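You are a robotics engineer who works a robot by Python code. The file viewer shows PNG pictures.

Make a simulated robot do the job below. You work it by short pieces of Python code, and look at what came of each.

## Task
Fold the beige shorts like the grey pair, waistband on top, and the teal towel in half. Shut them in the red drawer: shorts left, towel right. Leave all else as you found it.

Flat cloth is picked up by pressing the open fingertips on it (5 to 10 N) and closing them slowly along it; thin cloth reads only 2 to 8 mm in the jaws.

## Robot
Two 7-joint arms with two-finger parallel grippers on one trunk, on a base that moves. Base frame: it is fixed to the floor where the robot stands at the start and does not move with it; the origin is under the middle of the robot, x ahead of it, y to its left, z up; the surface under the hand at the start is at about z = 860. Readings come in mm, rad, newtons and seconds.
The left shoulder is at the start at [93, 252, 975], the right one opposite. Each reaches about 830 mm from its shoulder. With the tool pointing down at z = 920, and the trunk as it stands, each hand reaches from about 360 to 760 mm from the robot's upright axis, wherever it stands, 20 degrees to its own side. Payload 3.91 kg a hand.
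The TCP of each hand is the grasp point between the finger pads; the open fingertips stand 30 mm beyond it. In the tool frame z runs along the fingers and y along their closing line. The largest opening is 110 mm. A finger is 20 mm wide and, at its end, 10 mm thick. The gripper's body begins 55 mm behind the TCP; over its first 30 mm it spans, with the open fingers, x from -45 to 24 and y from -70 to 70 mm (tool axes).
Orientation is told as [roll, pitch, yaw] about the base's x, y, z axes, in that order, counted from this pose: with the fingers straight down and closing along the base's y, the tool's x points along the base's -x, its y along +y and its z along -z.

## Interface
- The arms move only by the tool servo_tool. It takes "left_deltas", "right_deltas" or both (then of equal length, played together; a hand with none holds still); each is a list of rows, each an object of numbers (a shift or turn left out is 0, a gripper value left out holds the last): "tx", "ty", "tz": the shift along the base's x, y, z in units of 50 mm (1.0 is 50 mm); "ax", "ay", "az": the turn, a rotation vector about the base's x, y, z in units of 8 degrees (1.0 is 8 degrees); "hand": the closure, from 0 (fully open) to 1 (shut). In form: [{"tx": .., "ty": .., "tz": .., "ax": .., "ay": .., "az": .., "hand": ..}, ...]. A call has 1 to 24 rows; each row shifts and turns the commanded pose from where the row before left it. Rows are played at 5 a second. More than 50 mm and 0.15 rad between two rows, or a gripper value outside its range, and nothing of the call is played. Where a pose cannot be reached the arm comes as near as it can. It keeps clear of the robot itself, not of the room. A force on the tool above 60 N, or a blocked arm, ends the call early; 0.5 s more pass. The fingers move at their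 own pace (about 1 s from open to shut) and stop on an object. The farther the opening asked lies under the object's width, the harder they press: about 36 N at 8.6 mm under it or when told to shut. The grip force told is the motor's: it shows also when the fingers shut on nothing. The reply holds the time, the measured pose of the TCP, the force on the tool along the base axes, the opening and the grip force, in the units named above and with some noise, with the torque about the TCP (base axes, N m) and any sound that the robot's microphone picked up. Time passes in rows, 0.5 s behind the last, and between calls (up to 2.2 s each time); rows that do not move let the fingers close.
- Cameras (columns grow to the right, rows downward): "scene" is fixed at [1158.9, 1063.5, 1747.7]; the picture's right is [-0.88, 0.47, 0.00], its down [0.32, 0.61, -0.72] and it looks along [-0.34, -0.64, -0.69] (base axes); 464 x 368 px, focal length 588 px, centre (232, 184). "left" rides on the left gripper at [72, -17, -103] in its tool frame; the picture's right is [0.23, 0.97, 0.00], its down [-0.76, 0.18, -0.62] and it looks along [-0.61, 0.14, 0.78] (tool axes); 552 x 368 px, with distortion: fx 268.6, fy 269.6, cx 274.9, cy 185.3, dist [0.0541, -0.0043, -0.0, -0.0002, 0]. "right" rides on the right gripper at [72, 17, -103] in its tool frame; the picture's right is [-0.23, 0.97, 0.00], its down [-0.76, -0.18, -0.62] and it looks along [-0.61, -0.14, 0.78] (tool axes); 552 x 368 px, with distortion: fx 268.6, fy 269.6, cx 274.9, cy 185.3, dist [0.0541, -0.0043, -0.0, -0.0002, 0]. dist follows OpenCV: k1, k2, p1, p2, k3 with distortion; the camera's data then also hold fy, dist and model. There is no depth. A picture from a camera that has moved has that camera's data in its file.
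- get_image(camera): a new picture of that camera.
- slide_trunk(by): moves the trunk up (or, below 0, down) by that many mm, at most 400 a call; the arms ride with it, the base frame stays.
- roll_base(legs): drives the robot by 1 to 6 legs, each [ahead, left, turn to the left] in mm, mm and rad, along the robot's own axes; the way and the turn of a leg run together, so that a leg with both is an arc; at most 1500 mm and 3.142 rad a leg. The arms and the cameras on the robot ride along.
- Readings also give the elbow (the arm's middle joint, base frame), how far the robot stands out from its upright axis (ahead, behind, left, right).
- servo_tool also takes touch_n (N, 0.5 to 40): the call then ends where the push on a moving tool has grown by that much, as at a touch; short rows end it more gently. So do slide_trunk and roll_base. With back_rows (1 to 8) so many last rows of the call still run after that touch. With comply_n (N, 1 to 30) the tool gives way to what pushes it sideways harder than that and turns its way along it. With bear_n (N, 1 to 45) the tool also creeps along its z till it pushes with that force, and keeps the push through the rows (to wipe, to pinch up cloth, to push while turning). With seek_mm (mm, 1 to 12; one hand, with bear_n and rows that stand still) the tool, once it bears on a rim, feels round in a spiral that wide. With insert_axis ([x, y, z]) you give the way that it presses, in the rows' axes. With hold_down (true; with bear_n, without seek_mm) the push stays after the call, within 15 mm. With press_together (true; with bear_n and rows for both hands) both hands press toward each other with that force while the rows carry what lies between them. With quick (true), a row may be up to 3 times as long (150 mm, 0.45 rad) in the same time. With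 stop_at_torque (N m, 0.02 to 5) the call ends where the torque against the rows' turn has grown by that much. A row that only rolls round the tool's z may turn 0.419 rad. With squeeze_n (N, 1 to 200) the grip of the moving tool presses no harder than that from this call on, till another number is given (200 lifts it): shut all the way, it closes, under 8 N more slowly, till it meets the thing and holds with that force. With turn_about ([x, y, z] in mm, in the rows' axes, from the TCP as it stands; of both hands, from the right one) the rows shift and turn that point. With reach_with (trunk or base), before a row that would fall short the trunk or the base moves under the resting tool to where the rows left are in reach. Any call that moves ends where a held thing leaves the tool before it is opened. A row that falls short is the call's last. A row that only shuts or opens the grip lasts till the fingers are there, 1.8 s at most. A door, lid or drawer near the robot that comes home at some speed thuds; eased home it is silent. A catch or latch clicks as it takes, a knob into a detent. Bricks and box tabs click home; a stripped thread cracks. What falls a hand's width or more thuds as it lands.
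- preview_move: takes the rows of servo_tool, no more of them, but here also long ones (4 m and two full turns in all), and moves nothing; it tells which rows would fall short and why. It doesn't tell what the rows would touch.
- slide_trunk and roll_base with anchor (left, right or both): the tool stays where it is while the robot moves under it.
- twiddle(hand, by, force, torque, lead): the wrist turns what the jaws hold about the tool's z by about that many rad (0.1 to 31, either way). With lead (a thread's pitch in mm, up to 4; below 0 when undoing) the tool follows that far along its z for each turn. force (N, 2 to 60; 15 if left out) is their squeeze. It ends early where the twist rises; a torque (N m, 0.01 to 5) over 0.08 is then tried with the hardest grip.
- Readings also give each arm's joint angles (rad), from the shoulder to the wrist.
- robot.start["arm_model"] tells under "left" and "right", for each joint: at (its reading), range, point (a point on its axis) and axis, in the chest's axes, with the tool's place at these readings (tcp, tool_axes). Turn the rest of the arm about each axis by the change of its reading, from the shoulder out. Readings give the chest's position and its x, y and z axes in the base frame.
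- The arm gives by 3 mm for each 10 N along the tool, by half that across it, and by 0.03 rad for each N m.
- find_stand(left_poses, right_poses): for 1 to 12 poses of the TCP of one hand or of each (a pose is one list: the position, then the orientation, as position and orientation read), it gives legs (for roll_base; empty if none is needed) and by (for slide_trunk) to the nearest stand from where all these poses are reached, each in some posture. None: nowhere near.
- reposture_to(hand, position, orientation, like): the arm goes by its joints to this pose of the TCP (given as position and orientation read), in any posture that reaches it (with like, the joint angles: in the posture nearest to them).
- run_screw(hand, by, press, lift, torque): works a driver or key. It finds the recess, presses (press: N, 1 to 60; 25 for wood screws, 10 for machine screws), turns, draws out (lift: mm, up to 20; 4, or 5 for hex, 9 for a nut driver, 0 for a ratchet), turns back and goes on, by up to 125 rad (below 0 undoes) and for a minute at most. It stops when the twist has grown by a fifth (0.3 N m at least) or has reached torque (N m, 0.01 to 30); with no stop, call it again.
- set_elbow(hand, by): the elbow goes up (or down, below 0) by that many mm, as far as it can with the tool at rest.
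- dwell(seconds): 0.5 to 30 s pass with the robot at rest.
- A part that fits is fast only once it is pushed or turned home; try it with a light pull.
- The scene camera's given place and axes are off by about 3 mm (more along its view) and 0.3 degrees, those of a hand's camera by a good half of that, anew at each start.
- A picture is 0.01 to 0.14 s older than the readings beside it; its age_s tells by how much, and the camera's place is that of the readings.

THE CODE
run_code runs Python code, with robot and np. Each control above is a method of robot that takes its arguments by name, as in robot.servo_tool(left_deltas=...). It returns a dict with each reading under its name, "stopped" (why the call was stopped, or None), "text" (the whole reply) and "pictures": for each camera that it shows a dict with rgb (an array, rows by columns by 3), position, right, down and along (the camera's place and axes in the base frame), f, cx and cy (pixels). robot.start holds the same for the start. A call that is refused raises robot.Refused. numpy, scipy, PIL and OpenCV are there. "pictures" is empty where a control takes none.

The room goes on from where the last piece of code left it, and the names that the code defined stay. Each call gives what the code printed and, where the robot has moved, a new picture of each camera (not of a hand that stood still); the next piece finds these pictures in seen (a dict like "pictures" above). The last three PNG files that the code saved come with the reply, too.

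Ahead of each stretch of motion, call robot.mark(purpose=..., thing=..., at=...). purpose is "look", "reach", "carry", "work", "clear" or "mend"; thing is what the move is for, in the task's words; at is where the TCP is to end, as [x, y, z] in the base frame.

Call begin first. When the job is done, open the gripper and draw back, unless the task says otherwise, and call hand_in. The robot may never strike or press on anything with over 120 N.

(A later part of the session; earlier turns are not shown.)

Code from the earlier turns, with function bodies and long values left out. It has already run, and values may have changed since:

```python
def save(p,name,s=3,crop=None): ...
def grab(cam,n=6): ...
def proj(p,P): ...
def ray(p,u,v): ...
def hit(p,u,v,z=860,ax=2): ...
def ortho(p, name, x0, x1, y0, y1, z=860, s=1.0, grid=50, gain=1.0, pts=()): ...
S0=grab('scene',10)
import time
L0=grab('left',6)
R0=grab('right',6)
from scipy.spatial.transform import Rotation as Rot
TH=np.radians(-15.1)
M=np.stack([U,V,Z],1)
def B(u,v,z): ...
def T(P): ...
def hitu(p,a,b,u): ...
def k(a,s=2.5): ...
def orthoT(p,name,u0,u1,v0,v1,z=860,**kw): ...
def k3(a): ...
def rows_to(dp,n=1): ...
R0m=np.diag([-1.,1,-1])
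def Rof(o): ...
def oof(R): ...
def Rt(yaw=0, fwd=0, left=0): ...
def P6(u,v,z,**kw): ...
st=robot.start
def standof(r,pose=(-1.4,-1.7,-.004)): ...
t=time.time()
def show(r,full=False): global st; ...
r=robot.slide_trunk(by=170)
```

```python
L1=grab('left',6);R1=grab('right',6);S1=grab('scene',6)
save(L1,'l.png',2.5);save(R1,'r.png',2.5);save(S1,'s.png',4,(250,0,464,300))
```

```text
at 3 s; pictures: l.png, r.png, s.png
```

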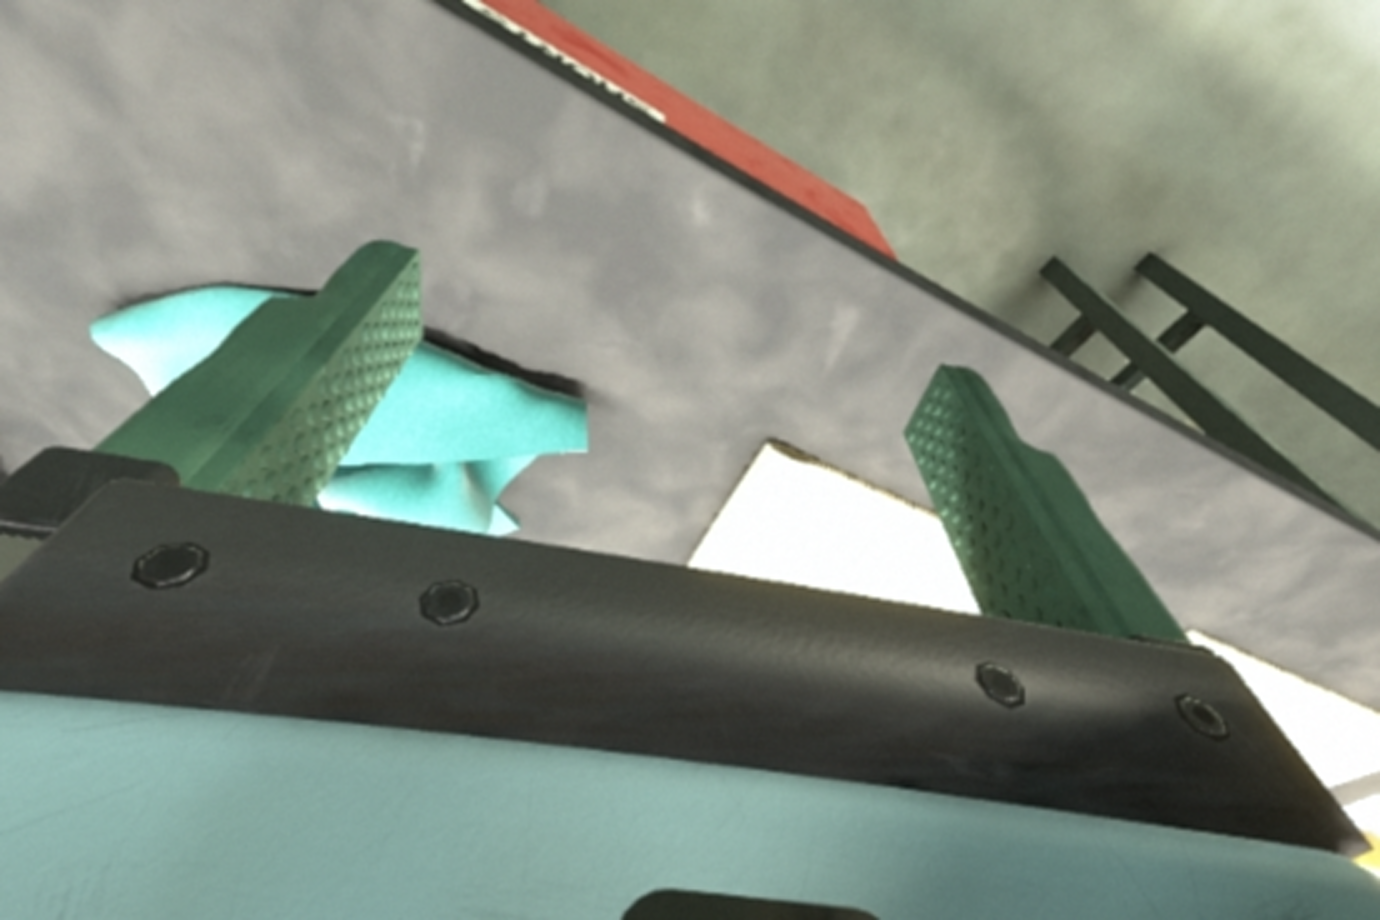

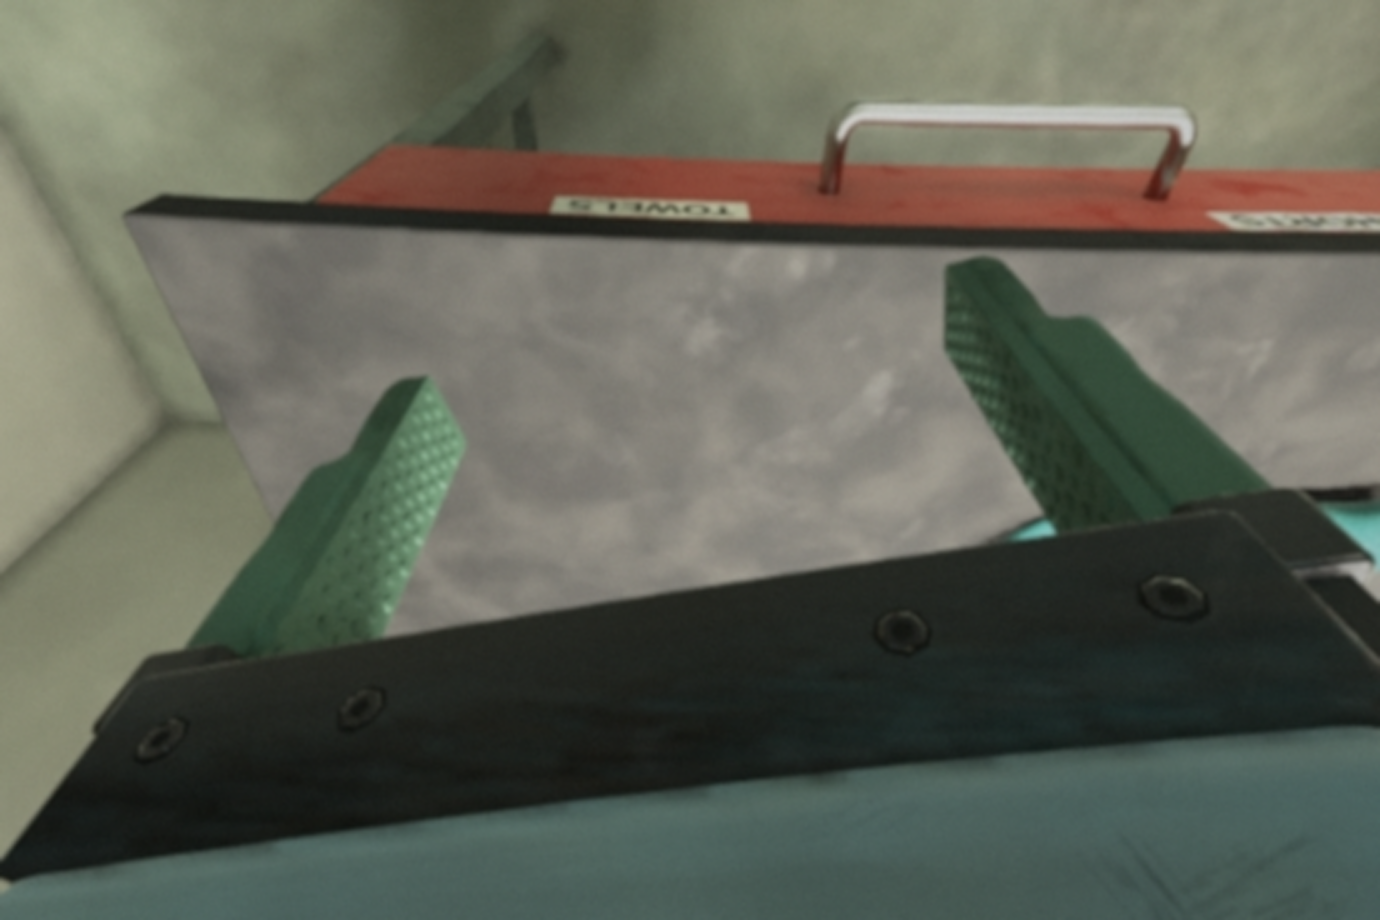

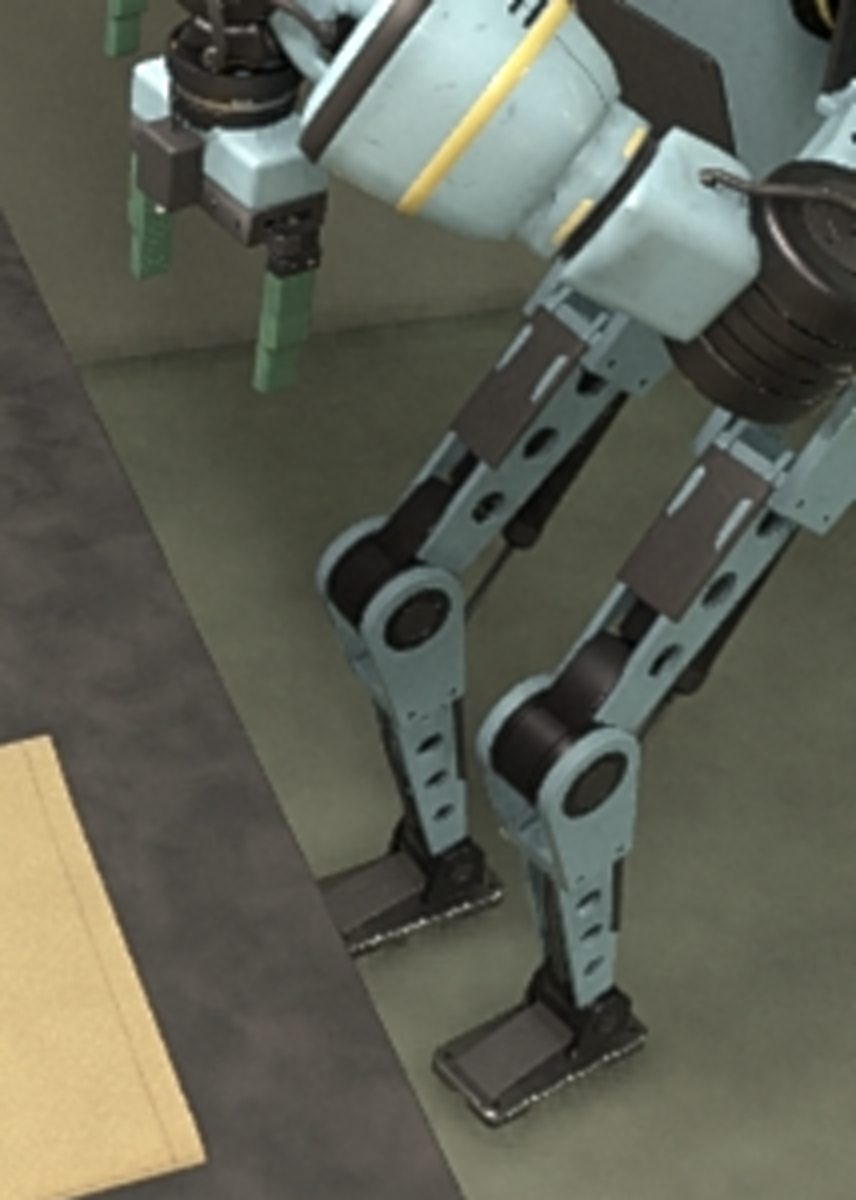

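```python
def tri(obs):
    A=np.zeros((3,3));b=np.zeros(3)
    for p,u,v in obs:
        d=ray(p,u,v);Pm=np.eye(3)-np.outer(d,d);A+=Pm;b+=Pm@np.asarray(p['position'])
    X=np.linalg.solve(A,b)
    return T(X),[round(float(np.linalg.norm(np.cross(X-p['position'],ray(p,u,v)))),1) for p,u,v in obs]
print('foot R',tri([(R0,k(905),k(335)),(R1,k(829),k(190))]))
print('bend R',tri([(R0,k(942),k(240)),(R1,k(849),k(118))]))
print('foot L',tri([(L0,k(303),k(15)),(R1,k(1157),k(193))]))
print('bot corner R',tri([(R0,k(250),k(250)),(R1,k(387),k(147))]))
print('bot corner L',tri([(L0,k(935),k(322)),(L1,k(863),k(205))]))
print('label',tri([(R0,k(480),k(360)),(R1,k(556),k(196))]))
print('hem corner',tri([(L1,k(769),k(442)),(S1,k3(787),k3(552))]), T(hit(L1,k(769),k(440))),T(hit(L1,k(1190),k(632))))
print('bar',[hitu(R1,k(1010),k(115),u) for u in (430,435,440,445)],[hitu(R0,k(1100),k(232),u) for u in (430,435,440,445)])
print('leg2',hitu(L1,k(1380),k(430),435),T(hit(L1,k(1143),k(262),0)),T(hit(L1,k(1047),k(265),0)))
print('knee',hit(S1,250+595/4,785/4,140,1),'thigh',hit(S1,250+735/4,440/4,110,1),hit(S1,250+650/4,595/4,110,1))
AM=robot.start['arm_model']
def fk(side,q,chest):
    m=AM[side];Rm=np.eye(3);t=np.zeros(3);pts=[];axs=[]
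    for i in range(7):
        p=np.array(m['point'][i]);a=np.array(m['axis'][i]);a=a/np.linalg.norm(a)
        pts.append(Rm@p+t);axs.append(Rm@a)
        th=q[i]-m['at'][i];K=np.array([[0,-a[2],a[1]],[a[2],0,-a[0]],[-a[1],a[0],0]])
        Ri=np.eye(3)+np.sin(th)*K+(1-np.cos(th))*K@K
        t=t+Rm@(p-Ri@p);Rm=Rm@Ri
    cp,cR=chest
    return cR@(Rm@np.array(m['tcp'])+t)+cp,cR@Rm@np.array(m['tool_axes']).T,np.array(pts)@cR.T+cp,np.array(axs)@cR.T
def chest_of(r): return np.array(r['chest position']),np.array(r['chest axes']).T
for s in('left','right'):
    p,Rm,pts,_=fk(s,st[s+'_joint angles'],chest_of(st));print(p,st[s+'_position'],oof(Rm).round(3).tolist(),pts[[1,3,5]])
```

```text
foot R (array([469.7,  31. , 770.6]), [0.2, 0.2])
bend R (array([434.3,  34.5, 772.8]), [0.4, 0.4])
foot L (array([471.4, 212.5, 765.9]), [0.9, 0.9])
bot corner R (array([ 474.5, -234.6,  700.6]), [0.5, 0.5])
bot corner L (array([472.2, 473.4, 708.6]), [0.4, 0.4])
label (array([ 470.4, -115.7,  793.7]), [0.5, 0.5])
hem corner (array([575.9, 447.7, 869.3]), [1.2, 1.2]) [579.  451.9 860. ] [578.6 808.6 860. ]
bar [array([430. , 112.9, 780.7]), array([435. , 124.1, 754.9]), array([440. , 135.3, 729.1]), array([445. , 146.4, 703.3])] [array([430. ,  80.4, 777. ]), array([435. ,  89.4, 762.6]), array([440. ,  98.3, 748.1]), array([445. , 107.2, 733.7])]
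leg2 [ 435.  1248.2  496.9] [ 439.5 1230.9    0. ] [ 520.2 1089.4    0. ]
knee [ 73. 140. 427.] thigh [ -8.7 110.  717.7] [ 35.2 110.  587.1]
[ 532.7  203.  1071.2] [532.8, 202.6, 1071.0] [-0.003, -0.005, 0.008] [[  63.1  252.2 1140.2]
 [ 352.9  418.2 1130.3]
 [ 531.8  203.6 1261.3]]
[ 404.7 -159.5 1053.7] [404.7, -159.4, 1053.7] [-0.0, 0.002, -0.007] [[  63.1 -251.8 1140.2]
 [ 342.6 -433.2 1115.4]
 [ 405.  -159.5 1243.7]]
at 3 s; pictures: none, as the robot has not moved
```

```python
from scipy.spatial.transform import Slerp
def Rz(a): return Rot.from_rotvec([0,0,a]).as_matrix()
def cur(side): return T(st[side+'_position']),Rof(st[side+'_orientation'])
def stand_now():
    x,y,h=st['robot x, y, heading'];p=T([x,y,0]);return p[0],p[1],np.degrees(h-TH)
def reloc(pose,sfrom,sto):
    # pose (table pos, base-frame R) held with the robot at sfrom -> same robot-relative pose with robot at sto
    p,Rm=pose;d=Rz(np.radians(sto[2]-sfrom[2]))
    return d@(np.asarray(p,float)-[sfrom[0],sfrom[1],0])+[sto[0],sto[1],0],d@Rm
def deltas(p0,poses,hands=None):
    rows=[];pp,Rp=p0
    for i,(p,Rm) in enumerate(poses):
        d=M@(np.asarray(p,float)-pp)/50;w=np.degrees(Rot.from_matrix(Rm@Rp.T).as_rotvec())/8
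        row=dict(tx=float(d[0]),ty=float(d[1]),tz=float(d[2]),ax=float(w[0]),ay=float(w[1]),az=float(w[2]))
        if hands is not None and hands[i] is not None: row['hand']=float(hands[i])
        rows.append(row);pp,Rp=np.asarray(p,float),Rm
    return rows
def lerp(a,b,n):
    s=Slerp([0,1],Rot.from_matrix([a[1],b[1]]))
    return [(np.asarray(a[0],float)*(1-t)+np.asarray(b[0],float)*t,s(t).as_matrix()) for t in np.arange(1,n+1)/n]
def prev(Ls,Rs,stand=None):
    sn=stand_now();stand=stand or sn;kw={}
    if Ls: kw['left_deltas']=deltas(cur('left'),[reloc(p,stand,sn) for p in Ls])
    if Rs: kw['right_deltas']=deltas(cur('right'),[reloc(p,stand,sn) for p in Rs])
    r=robot.preview_move(**kw);return r['text']
t=time.time()
for stand in [(300,300,40),(320,350,30),(320,250,40),(340,400,20),(320,200,50),(340,450,10)]:
    print(stand,prev([([605,452,900],Rt())],[([1030,568,895],Rt(fwd=30))],stand))
for stand in [(300,750,40),(320,800,30),(300,700,30),(340,800,20),(320,850,10)]:
    print(stand,prev([([605,1076,890],Rt())],[([1030,960,885],Rt(fwd=30))],stand))
print(time.time()-t)
```

```text
(300, 300, 40) every row is in reach
(320, 350, 30) every row is in reach
(320, 250, 40) every row is in reach
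(340, 400, 20) every row is in reach
(320, 200, 50) every row is in reach
(340, 450, 10) every row is in reach
(300, 750, 40) every row is in reach
(320, 800, 30) every row is in reach
(300, 700, 30) every row is in reach
(340, 800, 20) every row is in reach
(320, 850, 10) every row is in reach
0.8309588432312012
at 3 s; pictures: scene
```

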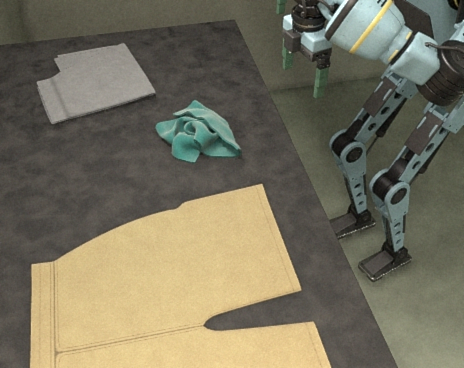

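```python
print(prev([([800,600,900],Rt())],[([800,590,900],Rt())],(320,600,0)))
def ok(t): return 'every row' in t
for u0,ph in [(360,0),(360,15),(340,30),(310,45)]:
    for name,Lp,Rp in [('start',([605,1076,890],Rt()),([1030,960,885],Rt(fwd=30))),
                       ('mid',([605,764,1120],Rt(fwd=0,left=0)),([1030,764,1030],Rt(fwd=30))),
                       ('end',([605,452,905],Rt(left=25)),([1030,568,895],Rt(fwd=30,left=25)))]:
        print(u0,ph,name,[v for v in range(0,1101,50) if ok(prev([Lp],[Rp],(u0,v,ph)))])
```

```text
left hand would fall short: row 1 (row 1: the arm would meet the other arm; short by 56.0 mm and 0.0 rad; another posture of the arm reaches the last pose; with reach_with the robot looks for a place from which the rows are in reach)
right hand would fall short: row 1 (row 1: the arm would meet the other arm; short by 27.0 mm and 0.0 rad; another posture of the arm reaches the last pose; with reach_with the robot looks for a place from which the rows are in reach)
360 0 start [1000, 1050, 1100]
360 0 mid []
360 0 end [400, 450, 500]
360 15 start [750, 800, 850, 900, 950, 1000, 1050, 1100]
360 15 mid [550]
360 15 end [300, 350, 400, 450]
340 30 start [700, 750, 800, 850, 900, 950, 1000, 1050]
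340 30 mid [500, 550, 600, 650]
340 30 end [200, 250, 300, 350]
310 45 start [600, 650, 700, 750, 800, 850, 900, 950, 1000]
310 45 mid [400, 450, 500, 550, 600, 650]
310 45 end [150, 200, 250, 300]
at 3 s; pictures: scene
```

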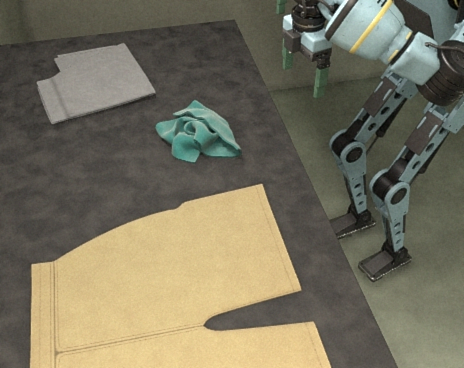

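```python
for u0,ph in [(350,25),(340,30),(330,35),(320,40),(305,45),(290,55)]:
    for name,Lp,Rp in [('start',([602,1052,890],Rt()),([1030,936,891],Rt(fwd=35))),
                       ('end',([602,500,905],Rt(left=25)),([1030,616,900],Rt(fwd=35,left=25)))]:
        vs=[v for v in range(100,901,20) if ok(prev([Lp],[Rp],(u0,v,ph)))]
        print(u0,ph,name,(vs[0],vs[-1]) if vs else None)
```

```text
350 25 start (660, 900)
350 25 end (260, 440)
340 30 start (640, 900)
340 30 end (240, 420)
330 35 start (620, 900)
330 35 end (220, 400)
320 40 start (580, 900)
320 40 end (200, 380)
305 45 start (580, 900)
305 45 end (180, 340)
290 55 start (520, 900)
290 55 end (140, 260)
at 3 s; pictures: scene
```

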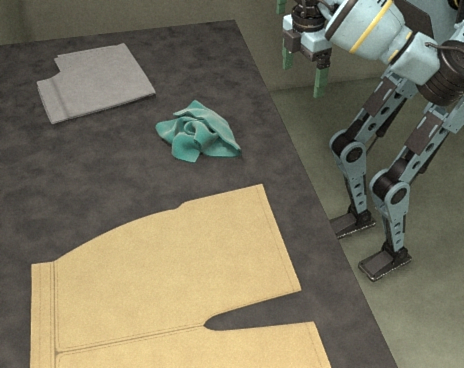

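```python
res=set()
for v in range(300,900,60):
  for u in (1030,1070,1110,1150):
    for dv in (-100,100):
      a=standof(robot.find_stand(right_poses=[P6(u,v,890,fwd=30)],left_poses=[P6(640,v+dv,890)]))
      if a: res.add((round(float(a[2])),a[3],float(a[1][0]),float(a[1][1])))
import collections
d=collections.defaultdict(list)
for h,b,u,v in res: d[(h,b)].append(int(u))
for kx in sorted(d): print(kx,sorted(d[kx]))
```

```text
(0, 0.0) [391, 410]
(15, -100.0) [319, 333]
(15, 0.0) [323, 338, 353, 357, 372]
(30, 0.0) [319, 323, 333, 338]
(45, 0.0) [304]
(45, 100.0) [372]
at 3 s; pictures: scene
```

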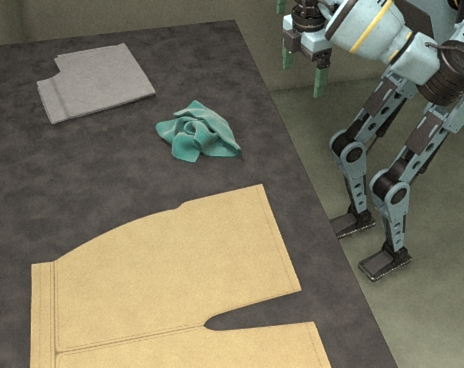

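```python
def leg_to(u,v,ph):
    u0,v0,p0=stand_now();t=np.radians(ph-p0);h=np.radians(p0)
    d=Rz(-h)[:2,:2]@np.array([u-u0,v-v0])
    if abs(t)>1e-4:
        s,c=np.sin(t)/t,(1-np.cos(t))/t;d=np.linalg.solve([[s,-c],[c,s]],d)
    return [float(d[0]),float(d[1]),float(t)]
def mark(purpose,thing,p): robot.mark(purpose=purpose,thing=thing,at=[round(float(x),1) for x in B(*p)])
mark('reach','beige shorts',(602,1052,890))
r=robot.roll_base(legs=[leg_to(215,425,25)]);show(r)
L2=grab('left',4);R2=grab('right',4)
save(L2,'l.png',2.5);save(R2,'r.png',2.5)
```

```text
t 6.1 base [215.8 425.9] 24.7 chest z 1149.2
  left [ 615.7  832.  1072.5] zdir [0.01, -0.0, -1.0] ydir [-0.42, 0.91, -0.0] F [ 0.1 -0.2  0. ] w 110.2 g 0.1 q [1.951, 0.6, -1.08, 1.613, 1.515, -2.011, 0.99]
  right [ 651.2  449.6 1054.7] zdir [-0.0, 0.0, -1.0] ydir [-0.41, 0.91, 0.0] F [-0.  -0.2  0.4] w 110.2 g 0.0 q [1.894, 0.653, -1.063, 2.108, -1.443, 1.99, -1.681]
at 6 s; pictures: scene, right, left, l.png, r.png
```

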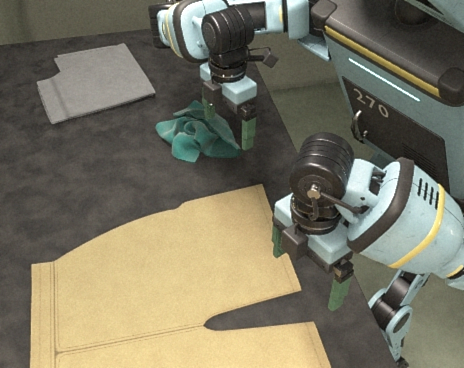

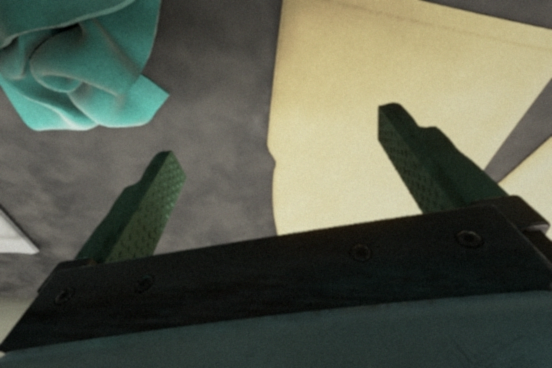

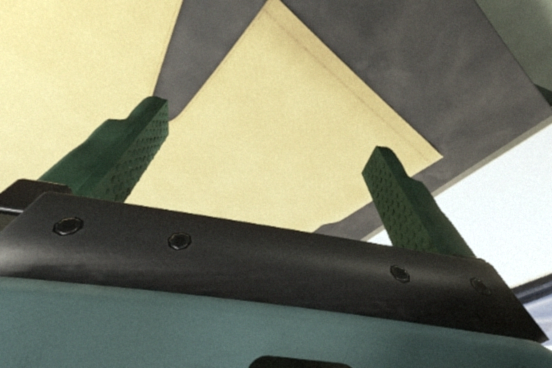

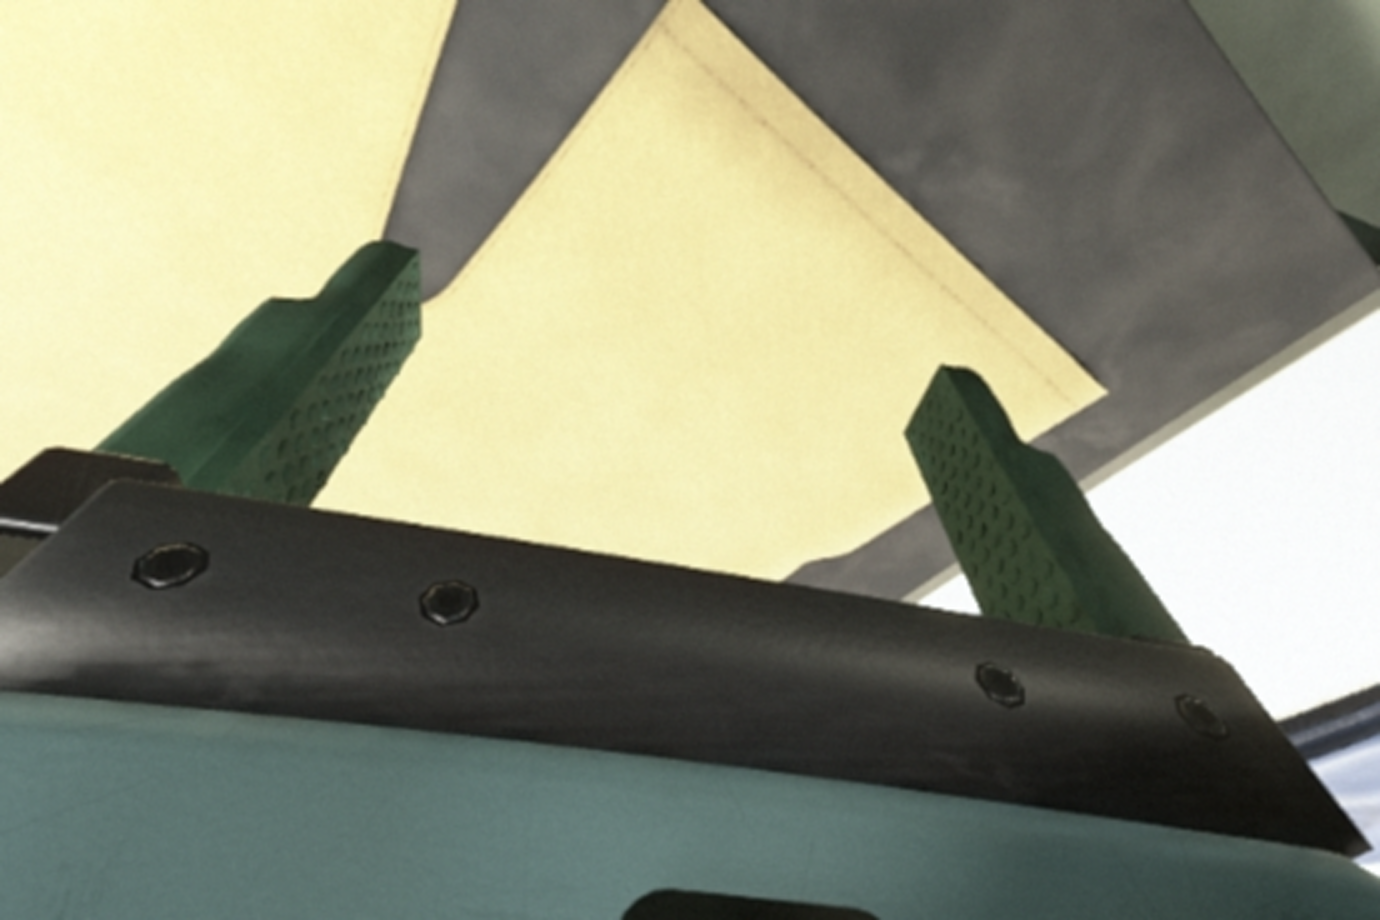

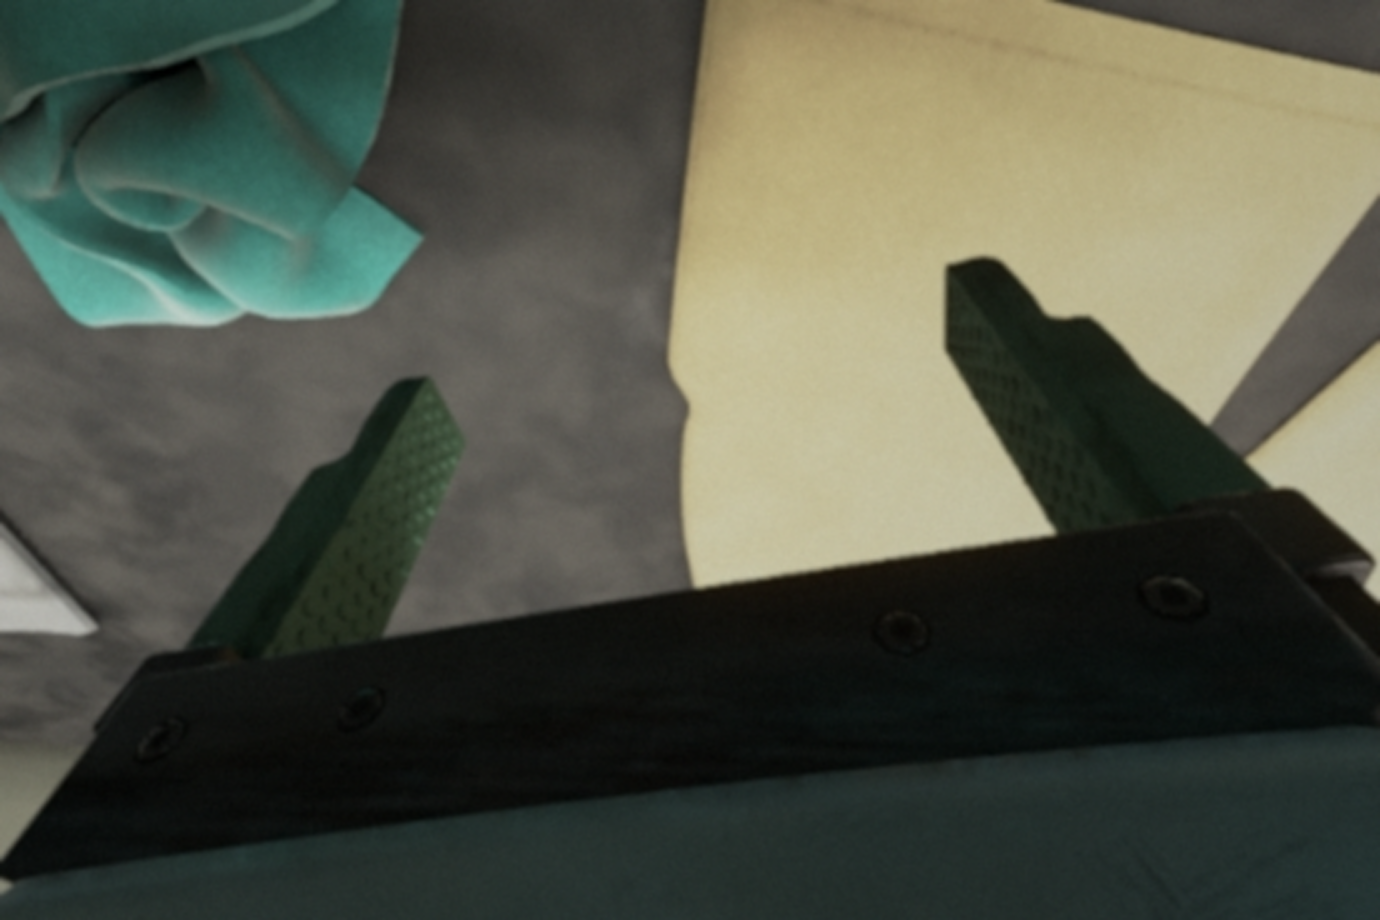

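```python
S2=grab('scene',4)
orthoT(L2,'l.png',400,1000,600,1700,z=865,s=1.2)
orthoT(R2,'r.png',450,1100,0,900,z=865,s=1.4)
print('hem L outer',T(hit(L2,k(1108),k(391),865)),'notch',T(hit(L2,k(803),k(563),865)))
print('notch R',tri([(R2,k(689),k(405)),(S0,k3(533),k3(626))]))
print('towel corner A',tri([(R2,k(424),k(237)),(S0,145+k(452,9),90+k(654,9))]))
print('crotch', T(hit(S0,k3(612),k3(975),865)))
print('table corner',T(hit(L2,k(1379),k(270),860)),T(hit(L2,k(1190),k(0),860)),T(hit(L2,k(900),k(600),860)))
```

```text
hem L outer [ 575.1 1084.7  865. ] notch [ 772.3 1053.3  865. ]
notch R (array([767.2, 474.7, 865.2]), [1.2, 1.2])
towel corner A (array([705.6, 343.8, 866.8]), [0.4, 0.4])
crotch [764.9 763.  865. ]
table corner [ 464.9 1123.3  860. ] [465.1 952.1 860. ] [ 760.1 1137.6  860. ]
at 6 s; pictures: l.png, r.png
```

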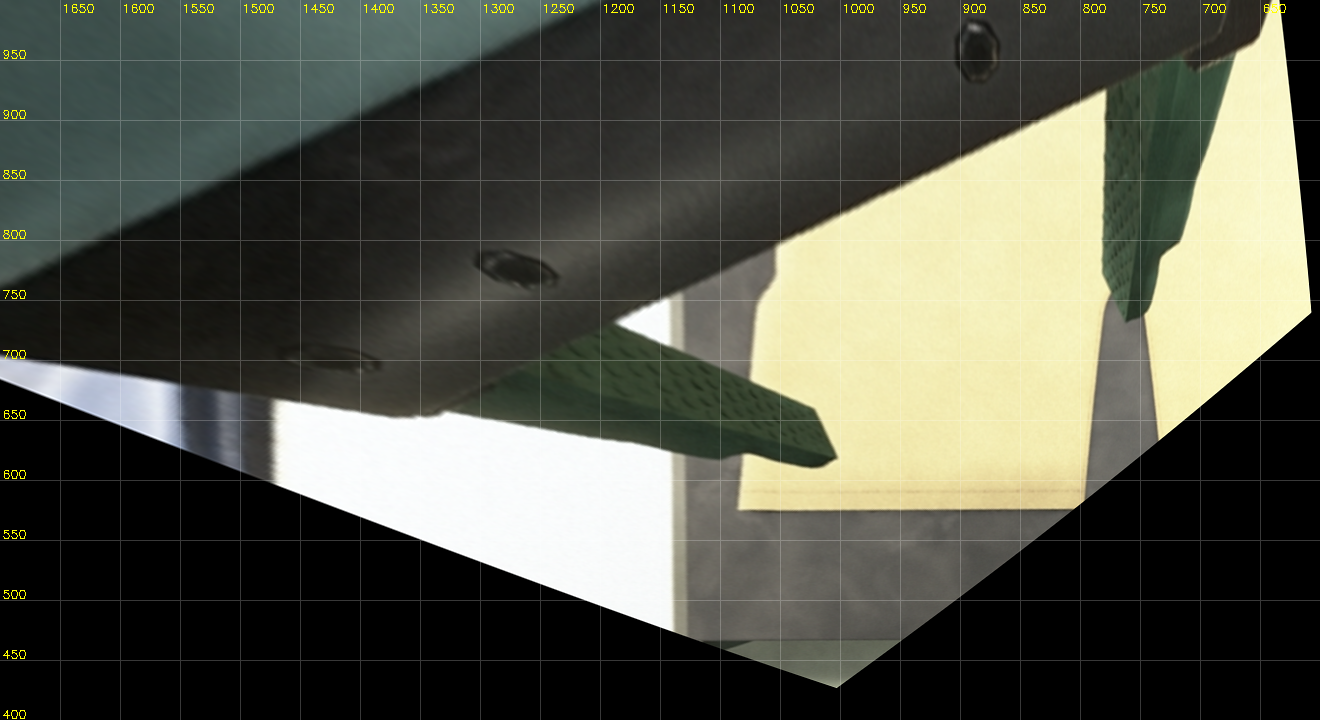

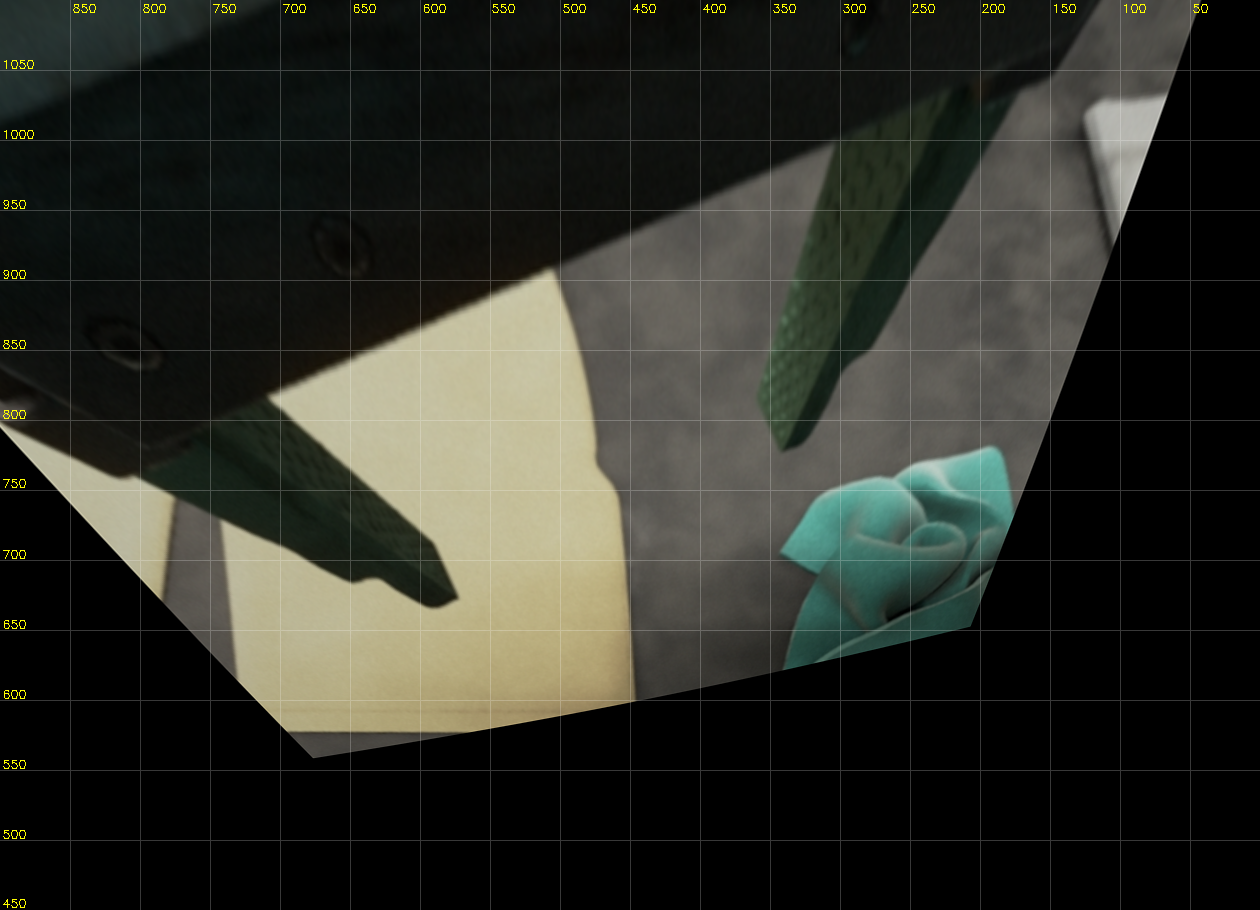

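```python
u0,ph=335,30
print(prev([([598,1042,895],Rt())],[([1031,930,895],Rt(fwd=35))],(u0,600,ph)))
print(prev([([598,515,905],Rt(left=25))],[([1031,628,900],Rt(fwd=35,left=25))],(u0,460,ph)))
for fl,fr in [(0,35),(-15,35),(15,35),(0,45),(20,45)]:
    for name,Lp,Rp in [('start',([598,1042,895],Rt(fwd=fl)),([1031,930,895],Rt(fwd=fr))),
                       ('end',([598,515,905],Rt(fwd=fl,left=25)),([1031,628,900],Rt(fwd=fr,left=25))),
                       ('end0',([598,515,905],Rt(fwd=fl,left=0)),([1031,628,900],Rt(fwd=fr,left=25)))]:
        rng=range(500,701,20) if name=='start' else range(340,561,20)
        vs=[v for v in rng if ok(prev([Lp],[Rp],(u0,v,ph)))]
        print(fl,fr,name,(vs[0],vs[-1]) if vs else None)
```

```text
right hand would fall short: row 1 (row 1: the arm is stretched; short by 23.0 mm and 0.052 rad; the last pose is in reach with the trunk moved by -100.0 mm; with reach_with the robot looks for a place from which the rows are in reach)
left hand would fall short: row 1 (row 1: the arm would meet the robot's body; short by 12.0 mm and 0.017 rad; the last pose is in reach with the trunk moved by 50.0 mm; with reach_with the robot looks for a place from which the rows are in reach)
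0 35 start (640, 700)
0 35 end (340, 440)
0 35 end0 (340, 520)
-15 35 start (640, 700)
-15 35 end (340, 440)
-15 35 end0 (340, 520)
15 35 start (640, 700)
15 35 end (340, 440)
15 35 end0 (340, 500)
0 45 start (620, 700)
0 45 end (340, 440)
0 45 end0 (340, 520)
20 45 start (620, 700)
20 45 end (340, 420)
20 45 end0 (340, 480)
at 6 s; pictures: scene
```

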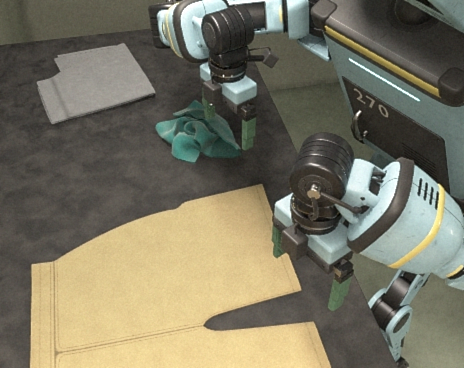

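```python
def hw(w): return float(np.clip(1-w/110.,0,1))
def smooth(way,n=None,vmax=42,wmax=7.5,ease=True):
    # way: list of (pos,R); rounded path through the positions, evenly timed
    from scipy.interpolate import PchipInterpolator
    P=np.array([w[0] for w in way],float);Rr=Rot.from_matrix([w[1] for w in way])
    dp=np.linalg.norm(np.diff(P,axis=0),axis=1);da=np.degrees((Rr[1:]*Rr[:-1].inv()).magnitude())
    c=np.maximum(np.maximum(dp/vmax,da/wmax),1e-3);s=np.r_[0,np.cumsum(c)]
    need=int(np.ceil(s[-1]*1.1+(1 if ease else 0)))
    if n is None: return need
    wgt=np.ones(n)
    if ease and n>2: wgt[0]=wgt[-1]=.5
    t=np.clip(np.cumsum(wgt)/wgt.sum()*s[-1],0,s[-1])
    f=PchipInterpolator(s,P,axis=0);sl=Slerp(s,Rr)
    return [(f(x),sl(x).as_matrix()) for x in t]
HAND={'left':0.,'right':0.}
def plan(L=None,R=None,hl=None,hr=None,n=None,vmax=42,wmax=7.5,ease=True):
    ways={s:[cur(s)]+list(w) for s,w in(('left',L),('right',R)) if w}
    n=max([n or 0]+[smooth(w,None,vmax,wmax,ease) for w in ways.values()])
    kw={}
    for s,w in ways.items():
        h={'left':hl,'right':hr}[s]
        hs=None if h is None else [h]*n
        kw[s+'_deltas']=deltas(w[0],smooth(w,n,vmax,wmax,ease),hs)
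    return kw
def play(kw,check=True,quiet=False,**opt):
    n=len(next(iter(kw.values())))
    parts=[(0,n)] if n<=24 else [(0,n//2),(n//2,n)]
    for a,b in parts:
        part={s:v[a:b] for s,v in kw.items()}
        if check:
            t=robot.preview_move(**part)['text']
            if not ok(t): print('NOT PLAYED:',t);return None
        r=robot.servo_tool(**part,**opt)
        if quiet and not r['stopped']: globals()['st']=r
        else: show(r)
        if r['stopped']: break
    return r
def go(L=None,R=None,hl=None,hr=None,n=None,vmax=42,wmax=7.5,ease=True,**opt): return play(plan(L,R,hl,hr,n,vmax,wmax,ease),**opt)
mark('reach','beige shorts',(598,1042,930))
r=robot.roll_base(legs=[leg_to(333,648,30)]);show(r)
if not r['stopped']:
    go(L=[([598,1042,925],Rt())],R=[([1010,928,940],Rt(fwd=40))],hl=hw(60),hr=hw(60))
```

```text
t 8.3 base [328.8 645. ] 30.3 chest z 1149.0
  left [ 690.1 1086.1 1071.6] zdir [0.01, -0.0, -1.0] ydir [-0.51, 0.86, -0.0] F [0.5 0.3 0. ] w 110.2 g 0.1 q [1.951, 0.6, -1.08, 1.613, 1.515, -2.011, 0.99]
  right [ 761.1  708.9 1054.4] zdir [-0.0, -0.0, -1.0] ydir [-0.5, 0.87, 0.0] F [0.2 0.1 0.4] w 110.2 g 0.1 q [1.894, 0.653, -1.063, 2.108, -1.443, 1.99, -1.681]
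t 11.0 base [328.9 645.4] 30.3 chest z 1149.8
  left [ 598.1 1041.7  925.2] zdir [-0.0, 0.0, -1.0] ydir [0.0, 1.0, 0.0] F [0.  0.  0.2] w 60.5 g 0.0 q [1.789, 0.864, -1.365, 2.098, 1.445, -1.669, 0.684]
  right [1009.1  927.4  941.2] zdir [0.64, 0.0, -0.77] ydir [-0.0, 1.0, -0.0] F [-0.  -0.2  0.3] w 60.5 g 0.0 q [1.974, 0.052, -1.658, 0.885, -2.257, 1.356, -1.665]
  > left joints allow a turn about the tool's z of: [3.665, -2.269]
  > right joints allow a turn about the tool's z of: [4.887, -1.396]
at 11 s; pictures: scene, right, left
```

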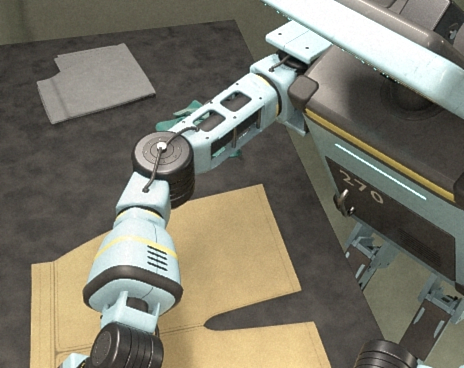

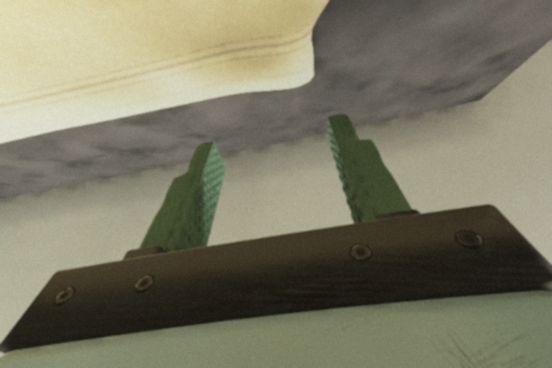

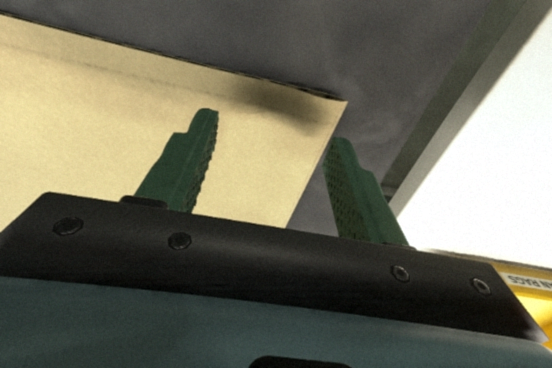

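```python
L3=grab('left',4);R3=grab('right',4)
orthoT(L3,'l.png',520,720,900,1180,z=864,s=4,grid=20)
orthoT(R3,'r.png',940,1140,780,1060,z=864,s=4,grid=20)
save(L3,'l2.png',4,(100,20,400,220))
print(tri([(L2,k(1108),k(391)),(L3,347,101)]))
```

```text
(array([ 575.6, 1082.2,  868.2]), [0.8, 0.8])
at 11 s; pictures: l.png, r.png, l2.png
```

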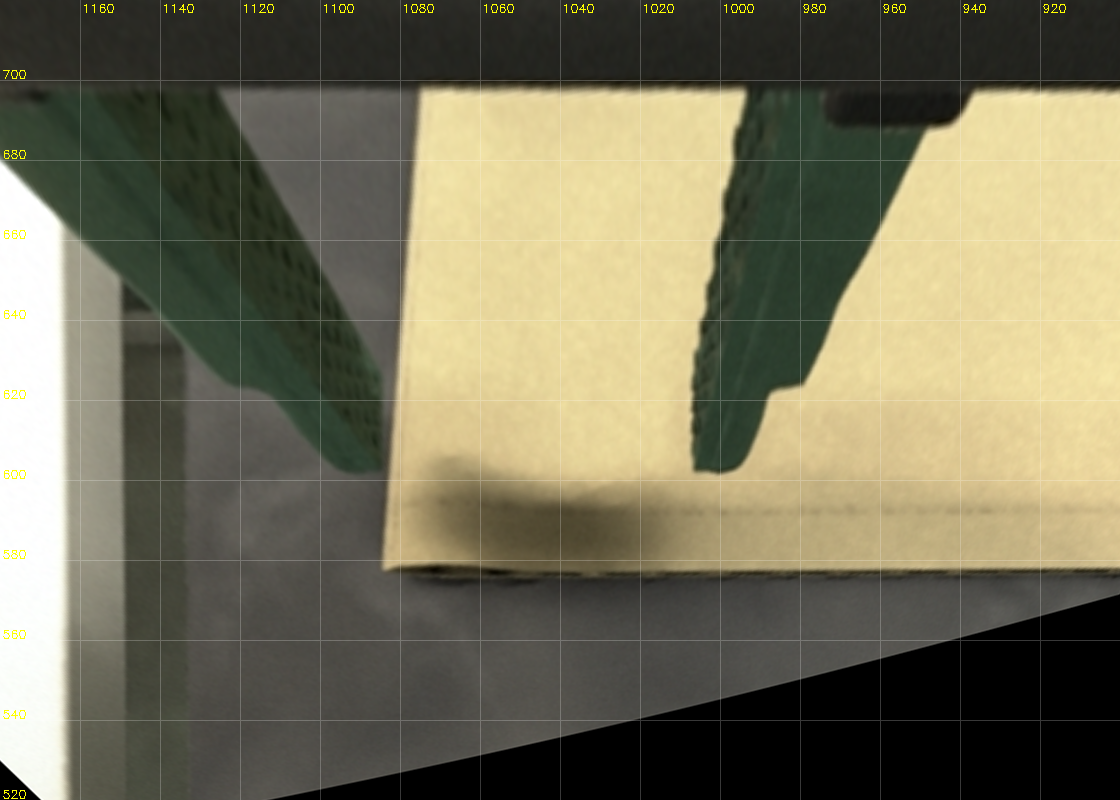

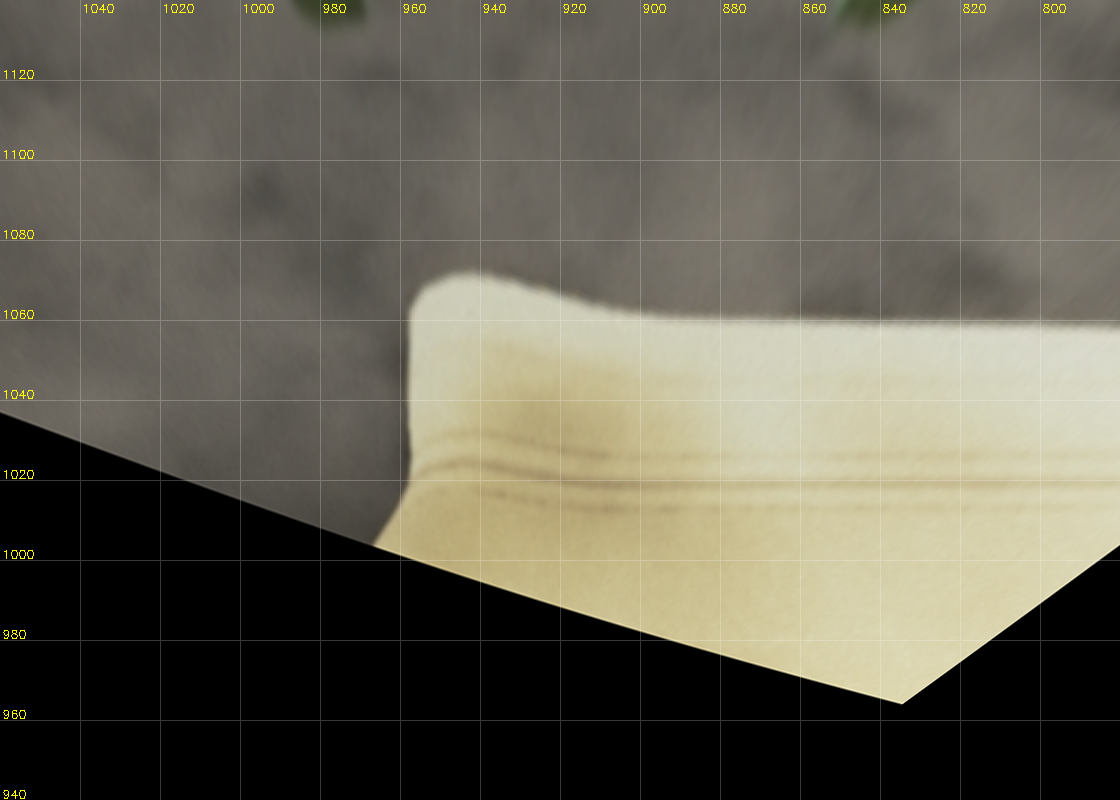

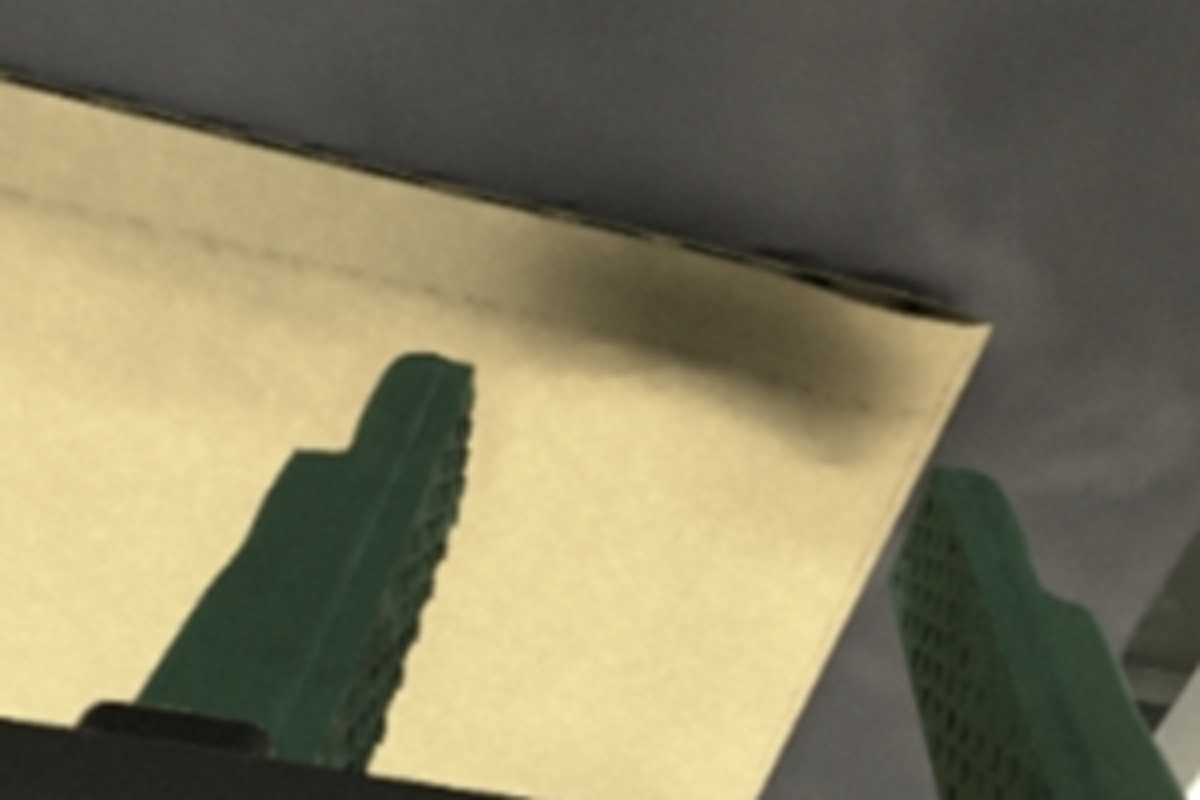

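```python
mark('reach','beige shorts',(597,1043,895))
go(L=[([597,1043,901],Rt())],R=[([1022,939,901],Rt(fwd=40))],vmax=25,quiet=True)
r=robot.servo_tool(left_deltas=[{}]*3,right_deltas=[{}]*3,bear_n=7);show(r)
print(r['left_wrist_torque'],r['right_wrist_torque'])
```

```text
t 13.1 base [328.9 645.4] 30.3 chest z 1149.5
  left [ 597.  1043.1  895. ] zdir [0.0, -0.0, -1.0] ydir [-0.0, 1.0, -0.0] F [-0.2  0.4  5.3] w 60.5 g 0.1 q [1.756, 0.873, -1.419, 2.087, 1.388, -1.604, 0.672]
  right [1027.3  939.5  894.9] zdir [0.64, 0.0, -0.77] ydir [-0.0, 1.0, -0.0] F [-0.1  0.1  0.4] w 60.5 g 0.1 q [1.892, -0.079, -1.674, 0.581, -2.265, 1.201, -1.759]
  > left joints allow a turn about the tool's z of: [3.665, -2.269]
  > right joints allow a turn about the tool's z of: [4.887, -1.222]
[-0.15, 0.06, 0.0] [-0.02, 0.03, 0.0]
at 13 s; pictures: scene, right, left
```

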